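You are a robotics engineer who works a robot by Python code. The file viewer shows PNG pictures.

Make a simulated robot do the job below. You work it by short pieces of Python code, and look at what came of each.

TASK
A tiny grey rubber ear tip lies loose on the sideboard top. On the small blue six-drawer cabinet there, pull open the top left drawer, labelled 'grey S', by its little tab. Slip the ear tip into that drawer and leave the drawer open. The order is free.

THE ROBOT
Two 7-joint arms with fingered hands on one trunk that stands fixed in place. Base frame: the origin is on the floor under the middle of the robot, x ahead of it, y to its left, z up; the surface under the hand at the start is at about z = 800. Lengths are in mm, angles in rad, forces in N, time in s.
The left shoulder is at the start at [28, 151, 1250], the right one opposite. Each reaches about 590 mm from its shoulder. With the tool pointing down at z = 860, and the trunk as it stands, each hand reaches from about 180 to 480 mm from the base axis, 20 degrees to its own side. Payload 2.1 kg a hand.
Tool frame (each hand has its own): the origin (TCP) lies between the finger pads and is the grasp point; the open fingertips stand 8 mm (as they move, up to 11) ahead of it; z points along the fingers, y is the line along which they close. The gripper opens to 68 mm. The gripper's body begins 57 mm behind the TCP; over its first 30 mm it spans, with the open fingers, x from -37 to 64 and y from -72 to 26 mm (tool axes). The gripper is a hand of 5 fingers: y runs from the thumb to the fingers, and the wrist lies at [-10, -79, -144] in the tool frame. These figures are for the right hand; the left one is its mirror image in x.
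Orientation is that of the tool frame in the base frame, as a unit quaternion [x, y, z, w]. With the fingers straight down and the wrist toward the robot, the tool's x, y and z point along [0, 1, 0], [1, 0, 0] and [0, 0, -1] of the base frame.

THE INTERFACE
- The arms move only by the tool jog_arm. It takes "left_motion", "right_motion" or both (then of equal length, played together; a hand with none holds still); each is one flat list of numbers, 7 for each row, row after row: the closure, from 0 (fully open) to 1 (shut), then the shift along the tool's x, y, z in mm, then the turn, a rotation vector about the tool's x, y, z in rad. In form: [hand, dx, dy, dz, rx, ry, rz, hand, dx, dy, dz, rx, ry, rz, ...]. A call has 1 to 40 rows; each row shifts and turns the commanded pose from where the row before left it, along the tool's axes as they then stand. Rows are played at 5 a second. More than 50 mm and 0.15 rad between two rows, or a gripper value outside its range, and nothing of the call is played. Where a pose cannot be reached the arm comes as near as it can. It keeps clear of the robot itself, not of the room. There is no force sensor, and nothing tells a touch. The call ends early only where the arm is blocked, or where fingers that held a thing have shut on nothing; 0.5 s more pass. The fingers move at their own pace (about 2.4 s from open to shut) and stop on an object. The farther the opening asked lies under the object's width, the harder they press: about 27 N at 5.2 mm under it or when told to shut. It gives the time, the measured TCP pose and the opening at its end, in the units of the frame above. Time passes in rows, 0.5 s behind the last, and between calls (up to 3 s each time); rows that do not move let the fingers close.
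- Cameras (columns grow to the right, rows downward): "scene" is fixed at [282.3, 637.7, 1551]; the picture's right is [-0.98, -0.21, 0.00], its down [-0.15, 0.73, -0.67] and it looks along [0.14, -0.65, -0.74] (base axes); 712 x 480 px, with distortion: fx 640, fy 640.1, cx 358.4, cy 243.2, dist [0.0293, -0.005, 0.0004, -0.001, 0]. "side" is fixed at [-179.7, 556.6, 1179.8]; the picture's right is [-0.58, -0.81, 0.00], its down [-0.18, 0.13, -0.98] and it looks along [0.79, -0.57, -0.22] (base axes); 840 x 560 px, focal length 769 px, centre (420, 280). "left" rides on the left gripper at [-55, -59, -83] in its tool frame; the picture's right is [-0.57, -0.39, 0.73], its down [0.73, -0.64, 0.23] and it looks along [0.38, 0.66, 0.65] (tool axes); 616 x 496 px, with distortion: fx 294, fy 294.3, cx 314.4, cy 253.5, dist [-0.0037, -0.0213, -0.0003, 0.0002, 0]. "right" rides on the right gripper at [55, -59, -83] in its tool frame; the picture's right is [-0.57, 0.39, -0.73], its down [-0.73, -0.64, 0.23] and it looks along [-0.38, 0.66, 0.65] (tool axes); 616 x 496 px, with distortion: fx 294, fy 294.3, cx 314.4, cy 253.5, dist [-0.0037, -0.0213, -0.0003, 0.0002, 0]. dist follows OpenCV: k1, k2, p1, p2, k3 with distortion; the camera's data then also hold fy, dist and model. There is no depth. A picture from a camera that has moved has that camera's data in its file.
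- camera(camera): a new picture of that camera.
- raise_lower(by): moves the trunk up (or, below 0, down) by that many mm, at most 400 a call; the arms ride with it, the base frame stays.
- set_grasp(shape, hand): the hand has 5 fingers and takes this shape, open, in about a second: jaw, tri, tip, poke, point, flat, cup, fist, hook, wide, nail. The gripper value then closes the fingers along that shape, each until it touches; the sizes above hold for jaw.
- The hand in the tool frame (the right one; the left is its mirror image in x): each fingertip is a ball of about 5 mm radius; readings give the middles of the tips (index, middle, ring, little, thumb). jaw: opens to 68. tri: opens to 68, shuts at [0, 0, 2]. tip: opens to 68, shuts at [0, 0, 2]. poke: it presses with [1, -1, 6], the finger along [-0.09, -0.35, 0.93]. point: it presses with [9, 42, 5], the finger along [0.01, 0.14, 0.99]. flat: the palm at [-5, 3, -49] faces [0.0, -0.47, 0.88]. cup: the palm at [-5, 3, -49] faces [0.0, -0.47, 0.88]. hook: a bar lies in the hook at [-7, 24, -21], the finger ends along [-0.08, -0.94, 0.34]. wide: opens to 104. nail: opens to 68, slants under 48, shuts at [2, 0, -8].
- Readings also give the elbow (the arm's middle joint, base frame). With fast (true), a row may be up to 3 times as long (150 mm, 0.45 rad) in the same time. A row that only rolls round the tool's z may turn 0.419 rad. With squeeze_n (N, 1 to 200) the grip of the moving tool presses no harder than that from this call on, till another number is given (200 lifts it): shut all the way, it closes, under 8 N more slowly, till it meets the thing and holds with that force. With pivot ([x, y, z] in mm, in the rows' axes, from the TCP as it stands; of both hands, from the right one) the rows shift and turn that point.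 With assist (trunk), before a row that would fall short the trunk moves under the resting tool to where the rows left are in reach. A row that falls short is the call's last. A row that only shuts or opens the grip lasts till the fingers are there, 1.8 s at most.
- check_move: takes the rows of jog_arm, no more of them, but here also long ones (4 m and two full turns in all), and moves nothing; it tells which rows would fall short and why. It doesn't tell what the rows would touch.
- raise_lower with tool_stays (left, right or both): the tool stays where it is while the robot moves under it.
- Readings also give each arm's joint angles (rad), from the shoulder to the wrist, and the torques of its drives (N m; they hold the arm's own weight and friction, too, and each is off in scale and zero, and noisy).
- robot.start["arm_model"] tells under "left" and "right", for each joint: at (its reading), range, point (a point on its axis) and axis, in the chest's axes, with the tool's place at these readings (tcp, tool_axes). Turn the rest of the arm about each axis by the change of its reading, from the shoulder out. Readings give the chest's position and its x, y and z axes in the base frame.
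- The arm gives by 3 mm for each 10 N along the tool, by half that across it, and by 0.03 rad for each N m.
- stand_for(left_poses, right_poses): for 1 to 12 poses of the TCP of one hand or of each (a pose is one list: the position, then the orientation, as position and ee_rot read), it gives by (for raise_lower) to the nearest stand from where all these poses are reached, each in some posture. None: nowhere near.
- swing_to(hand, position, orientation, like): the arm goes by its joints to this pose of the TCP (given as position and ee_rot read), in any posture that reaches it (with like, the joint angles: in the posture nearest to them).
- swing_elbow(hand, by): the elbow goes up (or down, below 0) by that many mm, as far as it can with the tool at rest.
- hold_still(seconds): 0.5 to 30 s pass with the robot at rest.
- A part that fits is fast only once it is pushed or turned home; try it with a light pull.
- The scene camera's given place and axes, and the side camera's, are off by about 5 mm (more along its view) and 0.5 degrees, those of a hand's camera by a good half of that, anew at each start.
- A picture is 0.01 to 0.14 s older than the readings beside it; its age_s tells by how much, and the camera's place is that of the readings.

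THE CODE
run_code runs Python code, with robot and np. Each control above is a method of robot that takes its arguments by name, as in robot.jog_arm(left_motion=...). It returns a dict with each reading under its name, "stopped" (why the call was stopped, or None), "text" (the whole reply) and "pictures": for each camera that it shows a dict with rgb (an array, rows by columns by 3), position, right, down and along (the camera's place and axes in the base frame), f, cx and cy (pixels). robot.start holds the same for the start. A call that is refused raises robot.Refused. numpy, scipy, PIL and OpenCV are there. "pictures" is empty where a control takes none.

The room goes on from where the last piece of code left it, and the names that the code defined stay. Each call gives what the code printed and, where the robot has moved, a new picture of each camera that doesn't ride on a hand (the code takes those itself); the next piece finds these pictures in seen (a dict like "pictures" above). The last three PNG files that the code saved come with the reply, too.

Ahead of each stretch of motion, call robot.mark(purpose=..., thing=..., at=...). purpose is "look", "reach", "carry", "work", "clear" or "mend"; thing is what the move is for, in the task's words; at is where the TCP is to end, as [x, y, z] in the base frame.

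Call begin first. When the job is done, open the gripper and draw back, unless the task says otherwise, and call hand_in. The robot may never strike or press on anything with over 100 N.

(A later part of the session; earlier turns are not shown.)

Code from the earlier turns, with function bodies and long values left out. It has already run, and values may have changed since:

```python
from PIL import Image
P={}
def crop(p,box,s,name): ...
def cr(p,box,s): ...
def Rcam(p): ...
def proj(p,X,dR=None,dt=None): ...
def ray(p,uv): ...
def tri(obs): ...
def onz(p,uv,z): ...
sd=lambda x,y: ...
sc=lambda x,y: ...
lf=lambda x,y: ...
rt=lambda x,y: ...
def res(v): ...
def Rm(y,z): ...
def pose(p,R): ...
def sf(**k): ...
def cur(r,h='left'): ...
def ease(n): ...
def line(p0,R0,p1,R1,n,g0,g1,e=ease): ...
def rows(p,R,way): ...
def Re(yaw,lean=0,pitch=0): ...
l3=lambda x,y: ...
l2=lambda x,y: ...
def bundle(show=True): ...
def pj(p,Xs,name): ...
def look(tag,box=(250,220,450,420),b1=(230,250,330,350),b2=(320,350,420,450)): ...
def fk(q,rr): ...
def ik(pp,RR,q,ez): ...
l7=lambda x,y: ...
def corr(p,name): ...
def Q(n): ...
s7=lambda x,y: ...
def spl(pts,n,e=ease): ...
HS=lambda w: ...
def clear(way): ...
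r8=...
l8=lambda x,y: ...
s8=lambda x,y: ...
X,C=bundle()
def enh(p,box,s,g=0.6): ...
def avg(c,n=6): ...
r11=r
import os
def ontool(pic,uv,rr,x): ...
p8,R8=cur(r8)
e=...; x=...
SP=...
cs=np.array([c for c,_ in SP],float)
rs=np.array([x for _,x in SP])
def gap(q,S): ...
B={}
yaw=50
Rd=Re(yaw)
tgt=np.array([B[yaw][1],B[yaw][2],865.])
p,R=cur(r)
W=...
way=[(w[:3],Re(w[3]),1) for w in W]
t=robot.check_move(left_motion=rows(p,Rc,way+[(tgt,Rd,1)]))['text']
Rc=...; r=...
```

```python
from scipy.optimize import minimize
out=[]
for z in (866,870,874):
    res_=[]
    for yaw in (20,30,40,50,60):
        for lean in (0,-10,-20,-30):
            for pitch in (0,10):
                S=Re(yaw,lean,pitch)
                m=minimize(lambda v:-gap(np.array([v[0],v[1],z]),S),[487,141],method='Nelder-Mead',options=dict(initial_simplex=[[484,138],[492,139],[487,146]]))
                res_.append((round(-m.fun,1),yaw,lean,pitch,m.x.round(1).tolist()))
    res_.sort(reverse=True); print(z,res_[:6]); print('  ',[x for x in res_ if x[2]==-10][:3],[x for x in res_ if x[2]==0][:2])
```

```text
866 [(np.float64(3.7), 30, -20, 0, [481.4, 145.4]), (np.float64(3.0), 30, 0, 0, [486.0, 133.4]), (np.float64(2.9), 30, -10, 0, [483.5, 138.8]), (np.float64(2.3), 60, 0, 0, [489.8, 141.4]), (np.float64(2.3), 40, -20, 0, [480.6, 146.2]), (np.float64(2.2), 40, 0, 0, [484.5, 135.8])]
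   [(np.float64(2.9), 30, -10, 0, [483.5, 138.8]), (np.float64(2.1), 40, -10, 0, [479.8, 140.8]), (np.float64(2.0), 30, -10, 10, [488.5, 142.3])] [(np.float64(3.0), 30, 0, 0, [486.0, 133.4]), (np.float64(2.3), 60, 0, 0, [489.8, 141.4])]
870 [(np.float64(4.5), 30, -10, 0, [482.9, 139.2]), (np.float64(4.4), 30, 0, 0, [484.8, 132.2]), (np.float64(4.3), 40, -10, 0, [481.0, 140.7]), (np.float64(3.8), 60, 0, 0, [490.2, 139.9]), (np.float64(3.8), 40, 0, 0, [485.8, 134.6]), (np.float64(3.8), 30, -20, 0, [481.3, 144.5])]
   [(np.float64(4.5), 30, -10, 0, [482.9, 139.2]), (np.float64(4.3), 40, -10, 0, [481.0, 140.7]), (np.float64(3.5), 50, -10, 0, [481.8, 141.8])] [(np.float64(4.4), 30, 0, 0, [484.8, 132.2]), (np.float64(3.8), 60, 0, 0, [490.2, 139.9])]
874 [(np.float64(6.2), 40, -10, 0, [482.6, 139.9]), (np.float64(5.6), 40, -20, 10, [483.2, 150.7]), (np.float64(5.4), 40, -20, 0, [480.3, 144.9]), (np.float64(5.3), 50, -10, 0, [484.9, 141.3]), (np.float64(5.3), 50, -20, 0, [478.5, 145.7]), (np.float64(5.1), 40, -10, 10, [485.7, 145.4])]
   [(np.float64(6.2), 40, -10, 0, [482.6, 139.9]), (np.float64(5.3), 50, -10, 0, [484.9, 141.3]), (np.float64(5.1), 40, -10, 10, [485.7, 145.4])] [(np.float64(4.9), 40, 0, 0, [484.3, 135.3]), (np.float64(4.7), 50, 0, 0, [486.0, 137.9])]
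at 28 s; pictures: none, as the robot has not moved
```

```python
Rd=Re(36,-10)
m=minimize(lambda v:-gap(np.array([v[0],v[1],872]),Rd),[483,140],method='Nelder-Mead',options=dict(initial_simplex=[[480,138],[486,139],[483,143]])); print(m.fun,m.x)
tgt=np.array([*m.x,872.])
p,R=cur(r)
W=spl([[*p,60,0],[499,308,850,59,0],[494,275,905,53,-3],[487,205,931,43,-7],[tgt[0],tgt[1]+14,925,37,-9.7],[tgt[0],tgt[1],908,36,-10]],17)
way=[(w[:3],Re(w[3],w[4]),1) for w in W]; print(clear(way[:-3]))
t=robot.check_move(left_motion=rows(p,Rc,way+[(tgt,Rd,1)]))['text']; print(t)
if t.startswith('every') and -m.fun>4:
    robot.mark(purpose='carry',thing='grey rubber ear tip',at=W[-1,:3].tolist())
    r=robot.jog_arm(left_motion=rows(p,Rc,way)); Rc=Rd; print(r['text'])
    look('13',(216,96,616,496),(220,210,360,350),(300,310,440,450)); r13=r
```

```text
-5.573003723804163 [482.63059739 139.66529254]
{'drawer': (21.0, 13, (0, 5, 3)), 'tab': (54.9, 13, (0, -5, 2)), 'cab': (32.6, 0, (-55, -59, -83)), 'case': (16.4, 0, (-3, 15, -22)), 'table': (9.9, 0, (0, -5, 2)), 'saucer': (14.9, 0, (0, -11, -10))}
every row is in reach
left fingertips at the last pose, as now bent (base frame): [[489.0, 144.0, 871.0], [481.0, 139.0, 909.0], [475.0, 145.0, 915.0], [471.0, 151.0, 920.0], [477.0, 136.0, 872.0]]
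time_s: 32.4
left_position: [483.2, 140.1, 908.1]
left_ee_rot: [0.451, 0.888, 0.039, -0.075]
left_opening: 11.3
left_shape: tip
left_fingertips: [[-1.4, 5.6, 1.9], [5.5, -3.0, -36.3], [16.3, -4.4, -39.8], [23.4, -3.3, -44.2], [0.0, -8.2, 0.2]]
left_joint angles: [2.032, 0.347, -1.571, 1.098, 1.084, -1.761, 1.208]
left_joint torques: [6.79, -0.97, 2.83, -0.33, -0.31, 0.11, -0.08]
left_elbow: [262.1, 201.3, 1005.8]
right_position: [329.0, -180.1, 890.3]
right_ee_rot: [0.707, 0.707, 0.0, 0.0]
right_opening: 67.6
right_shape: jaw
right_fingertips: [[3.9, 38.2, 1.8], [-7.0, 39.1, 3.5], [-17.5, 37.9, 0.6], [-28.0, 37.1, -11.5], [-0.2, -38.9, 0.7]]
right_joint angles: [1.424, 1.166, -0.698, 2.356, -1.85, 1.763, -2.138]
right_joint torques: [3.0, 1.33, 2.62, -1.01, -0.13, -0.22, 0.01]
right_elbow: [160.7, -346.7, 934.4]
left joints allow a turn about the tool's z of: [1.571, -0.524]
trunk travel left (down, up): [-190.0, 714.0]
chest position: [43.6, -0.8, 950.6]
chest axes: [[0.9837, 0.0001, -0.18], [0.0, 1.0, 0.0008], [0.18, -0.0008, 0.9837]]
tips [[488.4 142.5 906. ]
 [476.6 135.3 907.9]]
at 32 s; pictures: scene, side, a.png, c.png
```

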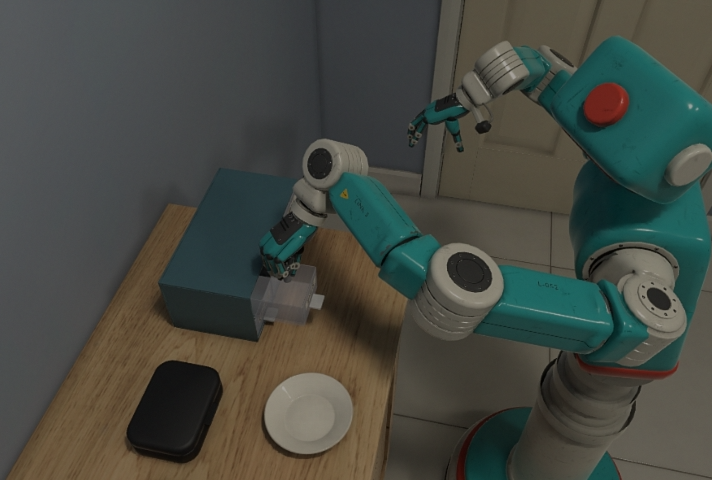

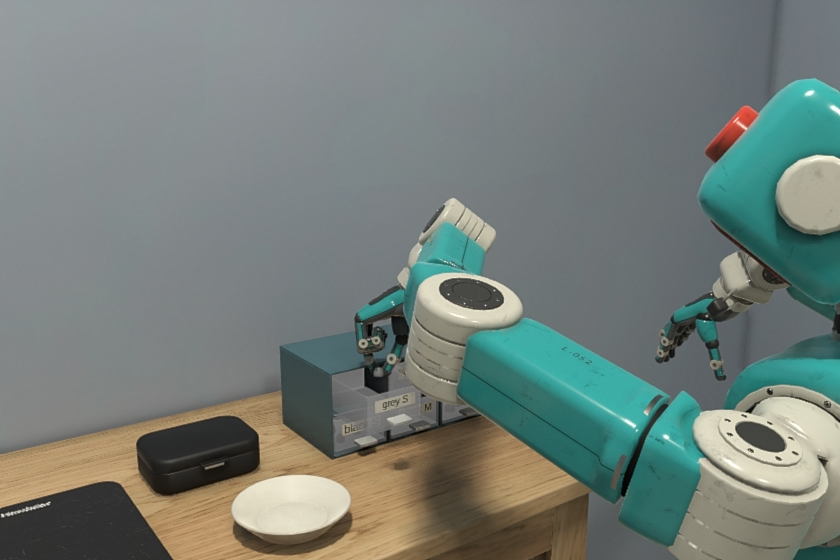

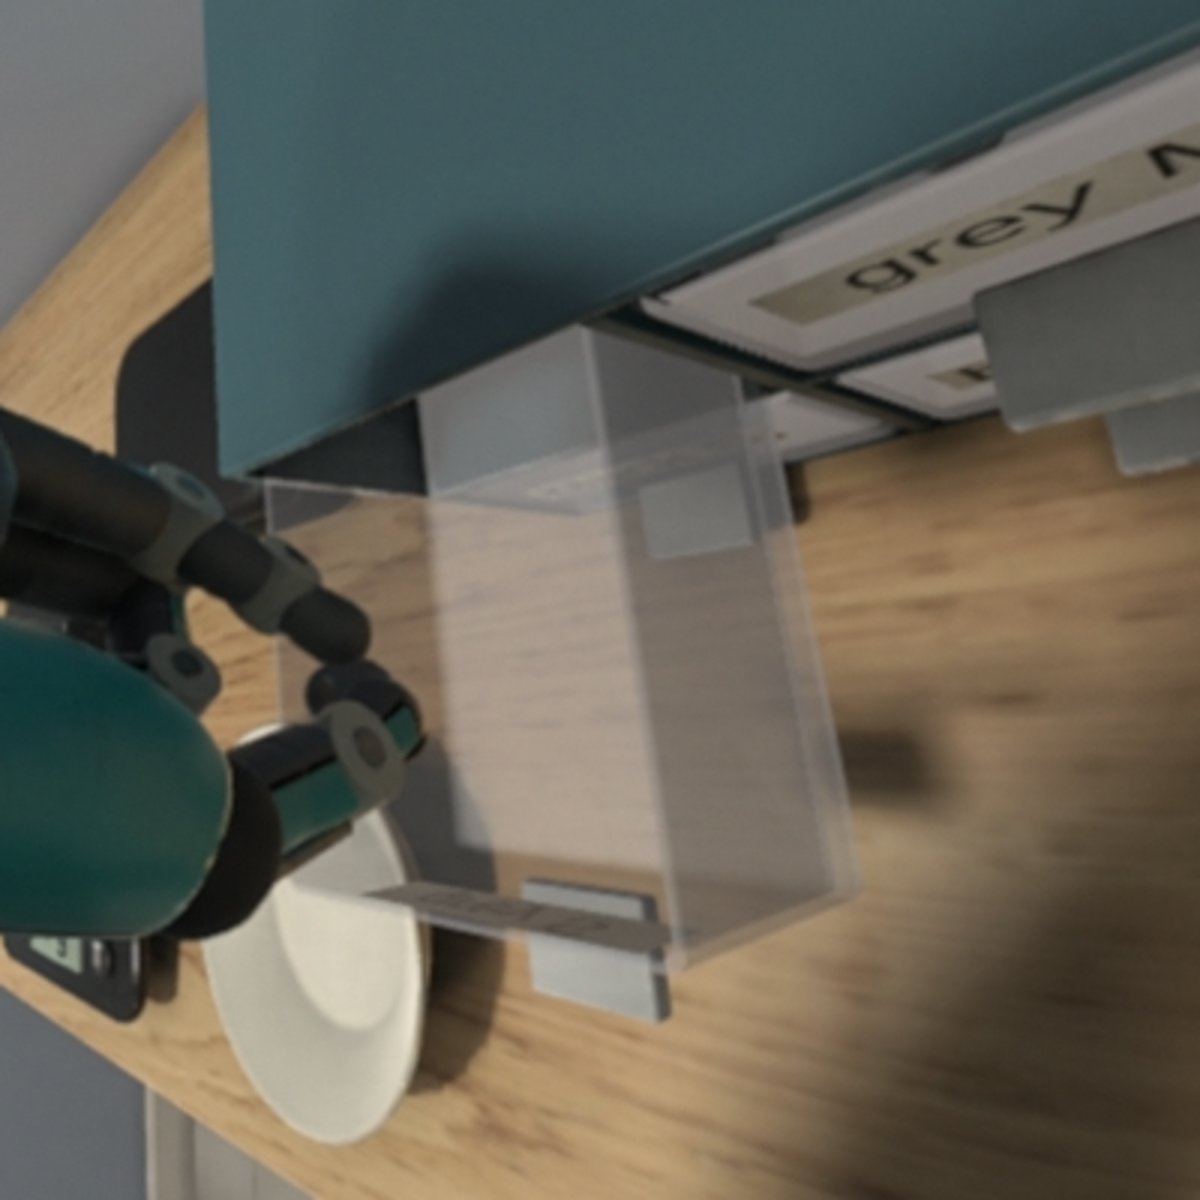

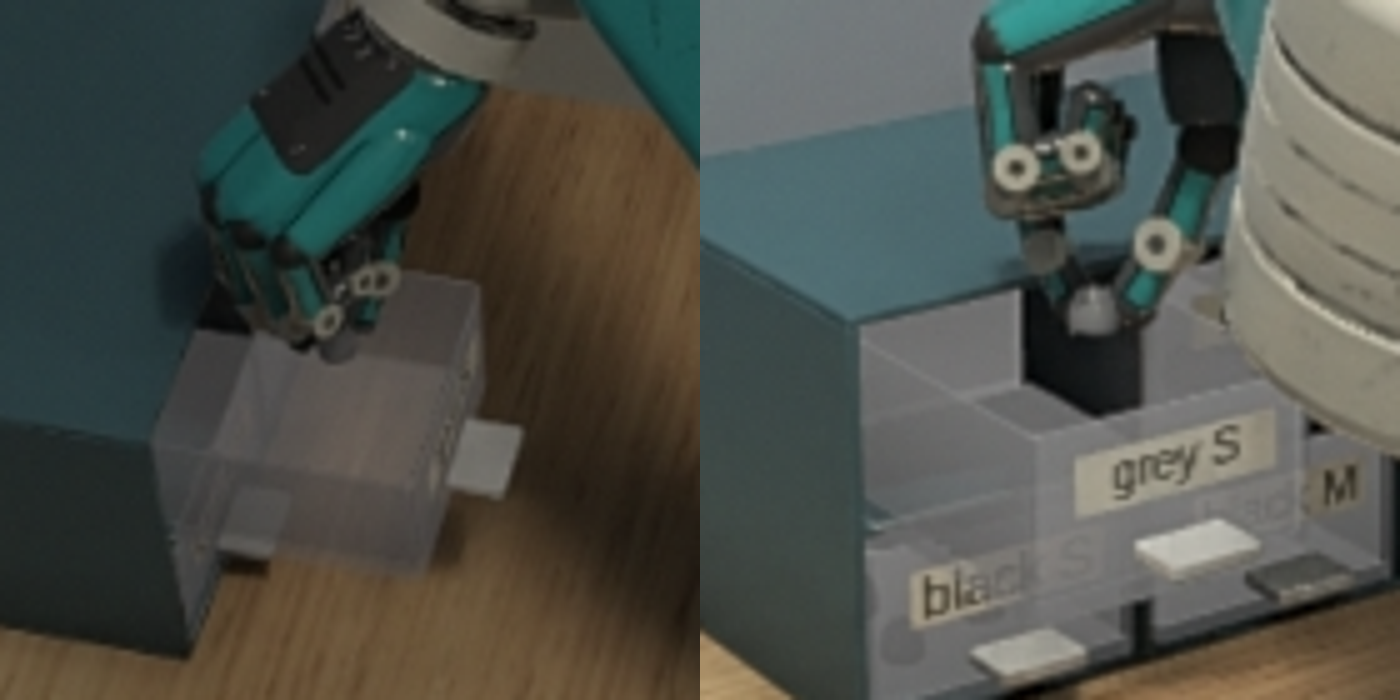

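```python
p,R=cur(r); g=np.array([482.6,139.9,871.])
robot.mark(purpose='carry',thing='grey rubber ear tip',at=g.tolist())
r=robot.jog_arm(left_motion=rows(p,Rc,line(p,Rc,g,Rc,7,1,1))); print(r['left_position'],r['left_opening'],r['stopped'])
look('14',(216,96,616,496),(220,210,360,350),(300,310,440,450)); os.replace('c.png','b.png')
if not r['stopped'] and np.linalg.norm(cur(r)[0]-g)<3:
    robot.mark(purpose='clear',thing='grey rubber ear tip',at=g.tolist())
    r=robot.jog_arm(left_motion=[.74,0,0,0,0,0,0]); print(r['text'])
    look('15',(216,96,616,496),(220,210,360,350),(300,310,440,450))
```

```text
[483.1, 141.3, 871.2] 11.3 None
tips [[488.3 143.7 869.1]
 [476.5 136.5 871. ]]
time_s: 35.7
left_position: [483.1, 141.2, 871.4]
left_ee_rot: [0.452, 0.888, 0.04, -0.075]
left_opening: 15.4
left_shape: tip
left_fingertips: [[0.5, 12.6, 3.8], [6.1, -1.9, -32.9], [16.5, -4.6, -38.1], [24.3, -6.4, -40.7], [0.4, -13.9, 1.3]]
left_joint angles: [1.943, 0.393, -1.585, 1.197, 1.042, -1.721, 1.292]
left_joint torques: [7.14, -0.61, 2.85, -0.07, -0.29, 0.05, -0.06]
left_elbow: [267.6, 210.3, 990.3]
right_position: [329.0, -180.0, 890.3]
right_ee_rot: [0.707, 0.707, 0.0, 0.0]
right_opening: 67.6
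right_shape: jaw
right_fingertips: [[3.9, 38.2, 1.8], [-7.0, 39.1, 3.5], [-17.5, 37.9, 0.6], [-28.0, 37.1, -11.5], [-0.2, -38.9, 0.7]]
right_joint angles: [1.424, 1.166, -0.698, 2.356, -1.85, 1.763, -2.138]
right_joint torques: [3.0, 1.45, 2.64, -1.02, -0.13, -0.22, 0.01]
right_elbow: [160.7, -346.7, 934.4]
left joints allow a turn about the tool's z of: [1.745, -0.524]
trunk travel left (down, up): [-190.0, 714.0]
chest position: [43.5, -0.8, 950.6]
chest axes: [[0.9837, 0.0001, -0.18], [0.0, 1.0, 0.0008], [0.18, -0.0008, 0.9837]]
tips [[492.6 149.5 867.8]
 [471.5 133.5 870.1]]
at 36 s; pictures: scene, side, b.png, a.png, c.png
```

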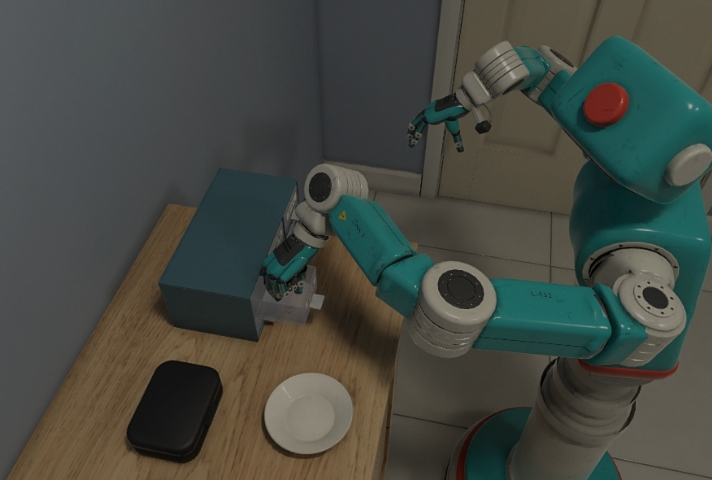

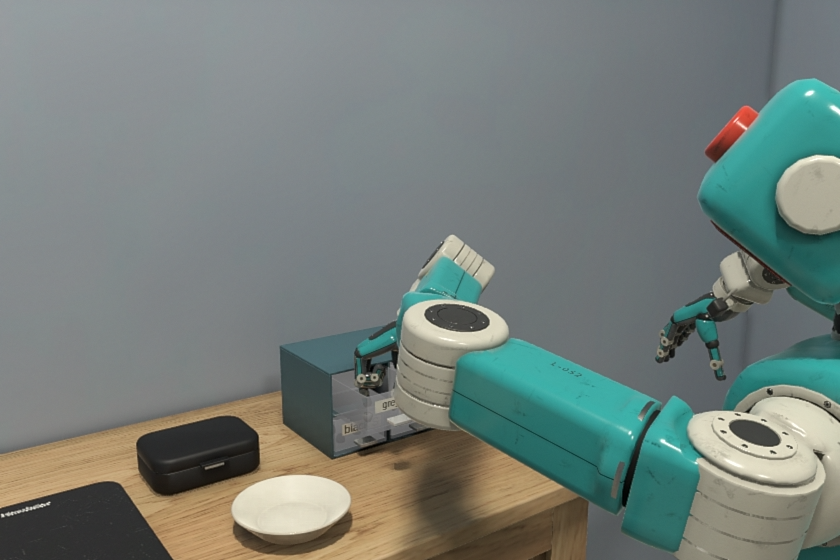

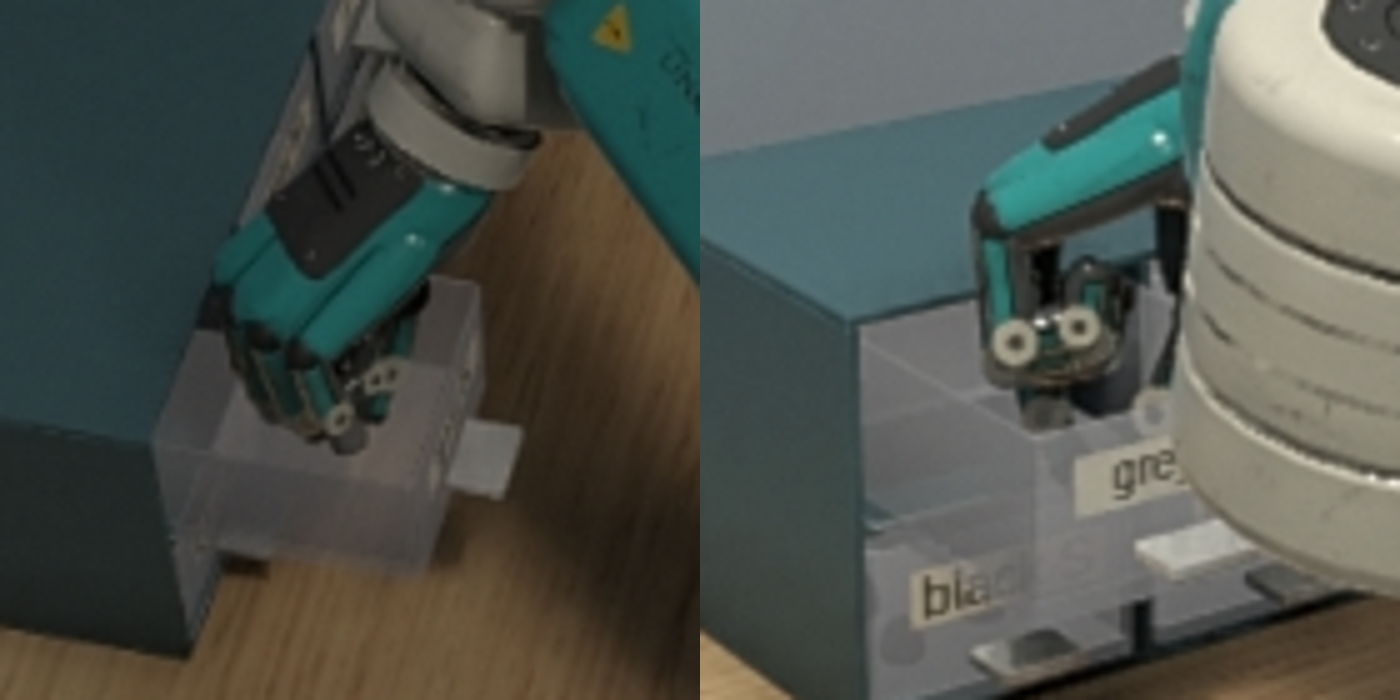

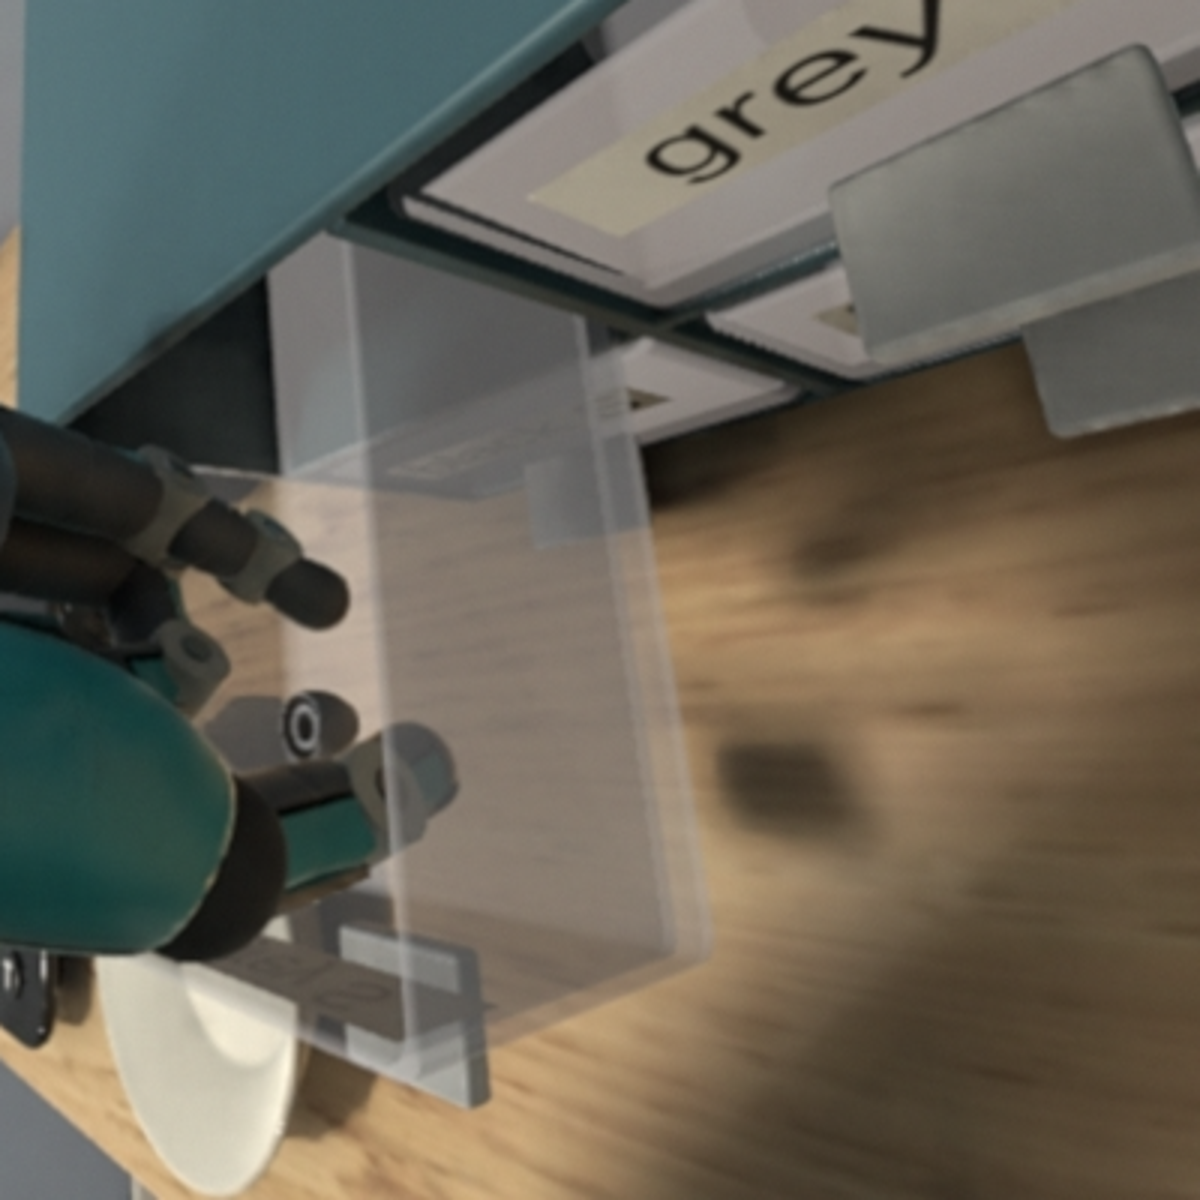

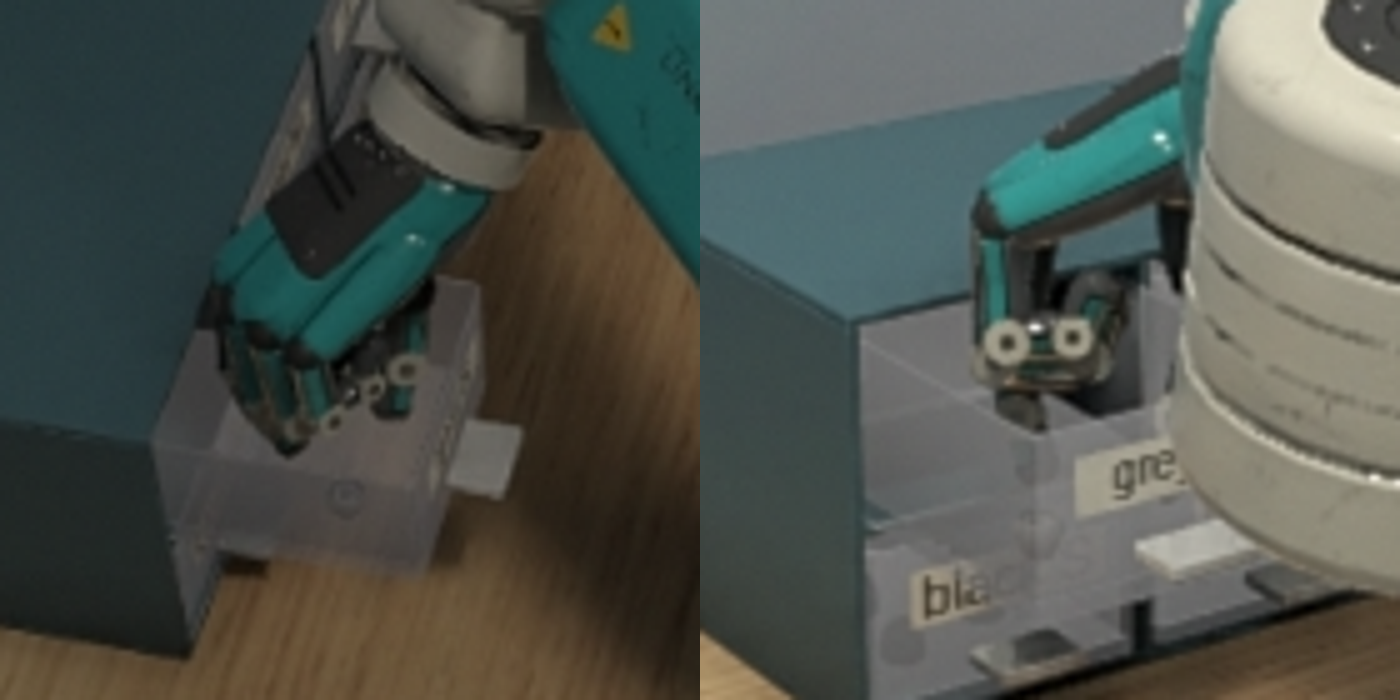

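```python
p,R=cur(r)
W=spl([[*p,36,-10],[p[0],p[1],895,36,-10],[p[0]-1,p[1],920,36,-10],[462,155,965,32,-6],[410,195,1000,25,0]],12)
way=[(w[:3],Re(w[3],w[4]),float(np.interp(w[2],[925,985],[.74,0]))) for w in W]; print(W.round(1))
t=robot.check_move(left_motion=rows(p,Rc,way))['text']; print(t)
if t.startswith('every'):
    robot.mark(purpose='clear',thing="top left drawer 'grey S'",at=W[-1,:3].tolist())
    r=robot.jog_arm(left_motion=rows(p,Rc,way),squeeze_n=200); print(r['text'])
    look('16',(316,96,616,396),(220,210,360,350),(300,330,440,470))
```

```text
[[ 483.1  141.2  874.8   36.   -10. ]
 [ 483.1  141.3  884.3   36.   -10. ]
 [ 483.1  141.1  898.6   36.   -10. ]
 [ 482.5  141.   916.6   36.1  -10.1]
 [ 478.1  143.6  936.3   35.2   -9.2]
 [ 468.9  150.   955.3   33.3   -7.3]
 [ 456.7  158.9  970.9   31.1   -5.2]
 [ 443.3  169.1  982.1   29.1   -3.4]
 [ 430.4  179.1  989.9   27.5   -2. ]
 [ 419.8  187.4  995.4   26.2   -0.9]
 [ 412.6  193.   998.8   25.3   -0.2]
 [ 410.   195.  1000.    25.     0. ]]
every row is in reach
left fingertips at the last pose, as now bent (base frame): [[421.0, 200.0, 997.0], [405.0, 199.0, 1033.0], [398.0, 207.0, 1037.0], [394.0, 213.0, 1041.0], [397.0, 188.0, 998.0]]
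time_s: 39.3
left_position: [410.5, 196.1, 999.6]
left_ee_rot: [0.537, 0.844, 0.001, 0.0]
left_opening: 62.8
left_shape: tip
left_fingertips: [[-0.3, 36.5, 2.0], [5.8, -2.4, -30.8], [16.5, -4.6, -38.1], [24.3, -6.4, -40.7], [-0.7, -38.9, 1.3]]
left_joint angles: [2.238, 0.798, -1.361, 1.564, 1.295, -1.871, 1.068]
left_joint torques: [4.82, -1.96, 2.62, -0.45, -0.32, 0.21, 0.0]
left_elbow: [206.2, 293.0, 1030.1]
right_position: [327.9, -180.9, 891.6]
right_ee_rot: [0.707, 0.707, -0.001, 0.0]
right_opening: 67.6
right_shape: jaw
right_fingertips: [[3.9, 38.2, 1.8], [-7.0, 39.1, 3.5], [-17.5, 37.9, 0.6], [-28.0, 37.1, -11.5], [-0.2, -38.9, 0.7]]
right_joint angles: [1.421, 1.166, -0.7, 2.354, -1.854, 1.761, -2.138]
right_joint torques: [3.01, 1.5, 2.62, -0.89, -0.11, -0.21, 0.01]
right_elbow: [160.7, -346.7, 934.4]
left joints allow a turn about the tool's z of: [1.92, -1.222]
trunk travel left (down, up): [-190.0, 714.0]
chest position: [43.2, 0.3, 952.3]
chest axes: [[0.9838, 0.0, -0.179], [0.0, 1.0, 0.0002], [0.179, -0.0002, 0.9838]]
tips [[443.7 211.3 997.7]
 [375.6 179.  998.2]]
at 39 s; pictures: scene, side, a.png, c.png
```

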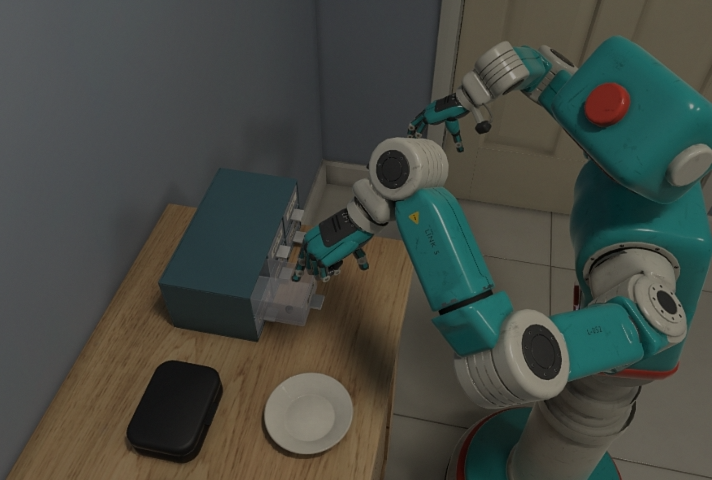

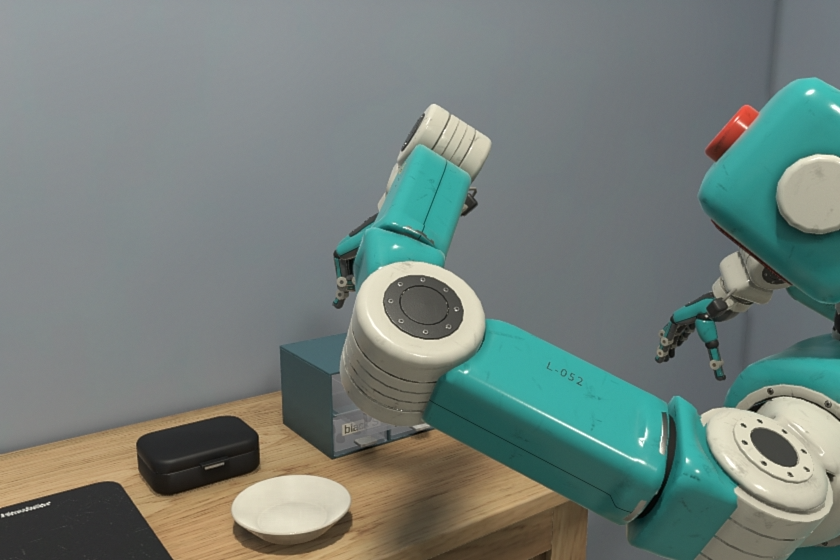

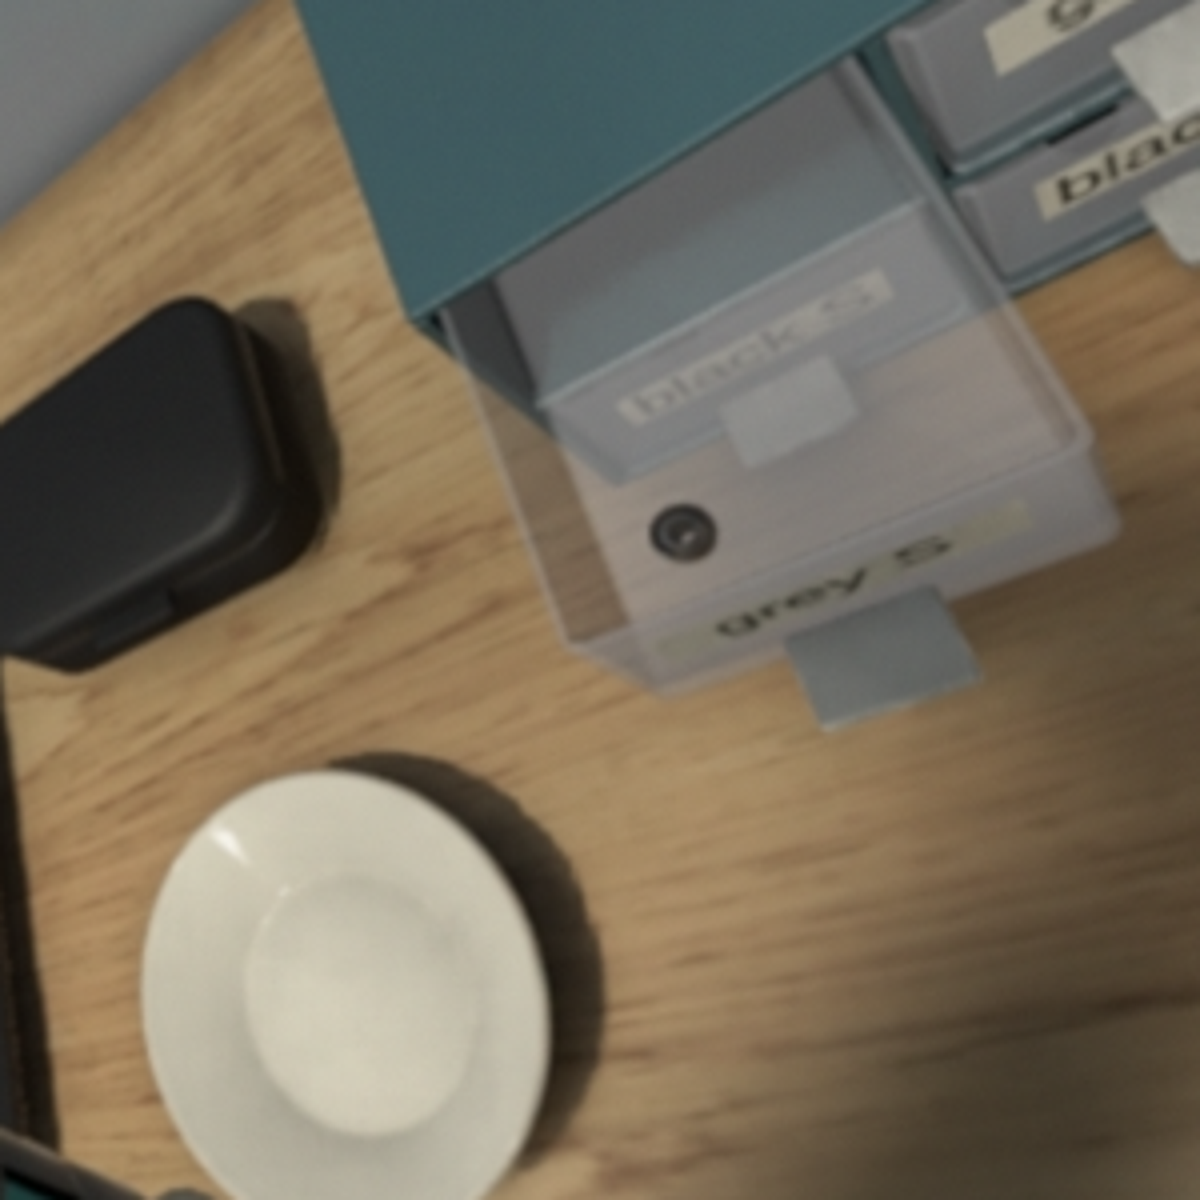

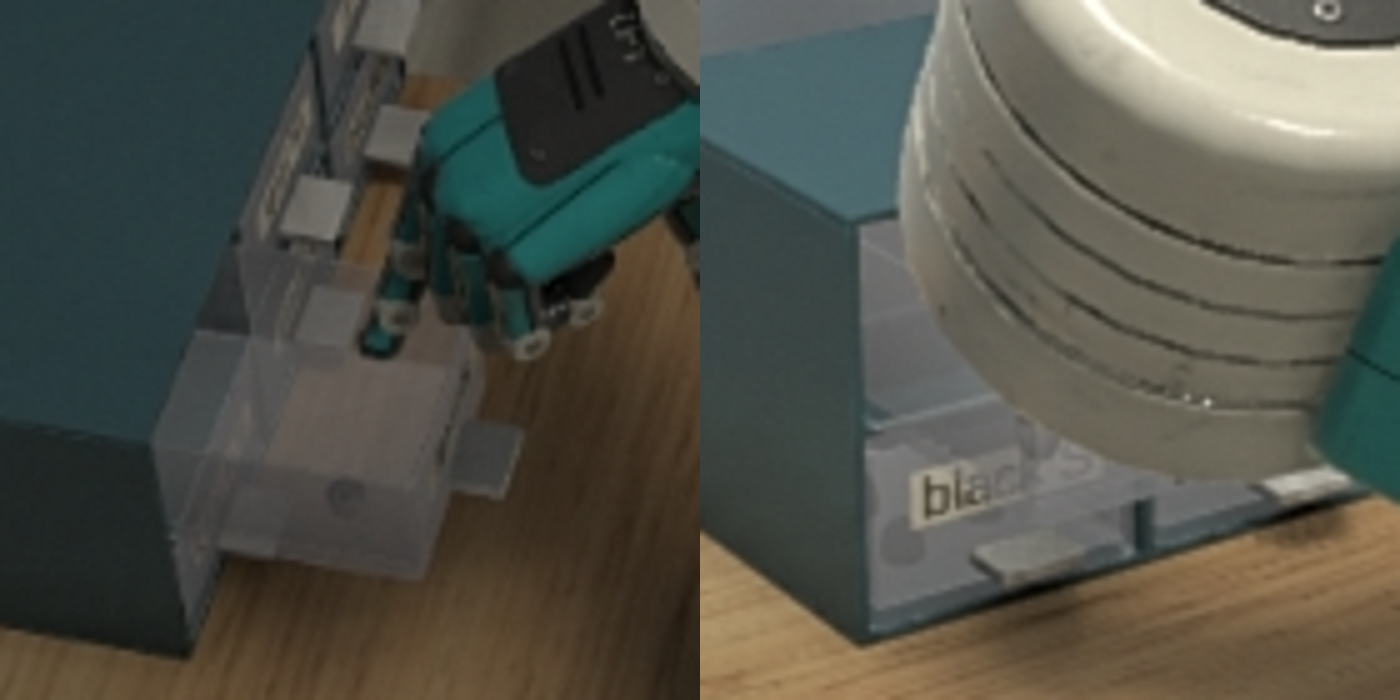

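```python
la=lambda x,y:np.array([316+x/4,96+y/4]); sa=lambda x,y:np.array([220+x/5,210+y/5])
print('ear',tri([(Q('left16'),la(684,533)),(Q('scene16'),sa(346,494))]))
print('tab',tri([(Q('left16'),la(883,657)),(Q('scene16'),sa(487,458))]),X['tab1'])
print('cabinet corner',tri([(Q('left16'),la(410,322)),(Q('scene16'),sa(148,444))]),X['TFL'])
```

```text
ear (array([475.28006768, 160.61591526, 864.68157972]), [[-0.1, -0.3], [0.1, 0.1]])
tab (array([442.31851023, 141.76409178, 865.57642294]), [[0.3, 0.6], [-0.3, -0.1]]) [511.71775003 142.04996652 865.43385578]
cabinet corner (array([518.55298046, 181.30728715, 901.41445464]), [[0.1, 0.3], [-0.1, -0.1]]) [519.95537598 180.11766012 900.41083832]
at 39 s; pictures: none, as the robot has not moved
```

Request:
hand_in()

```text
Handed in.
```

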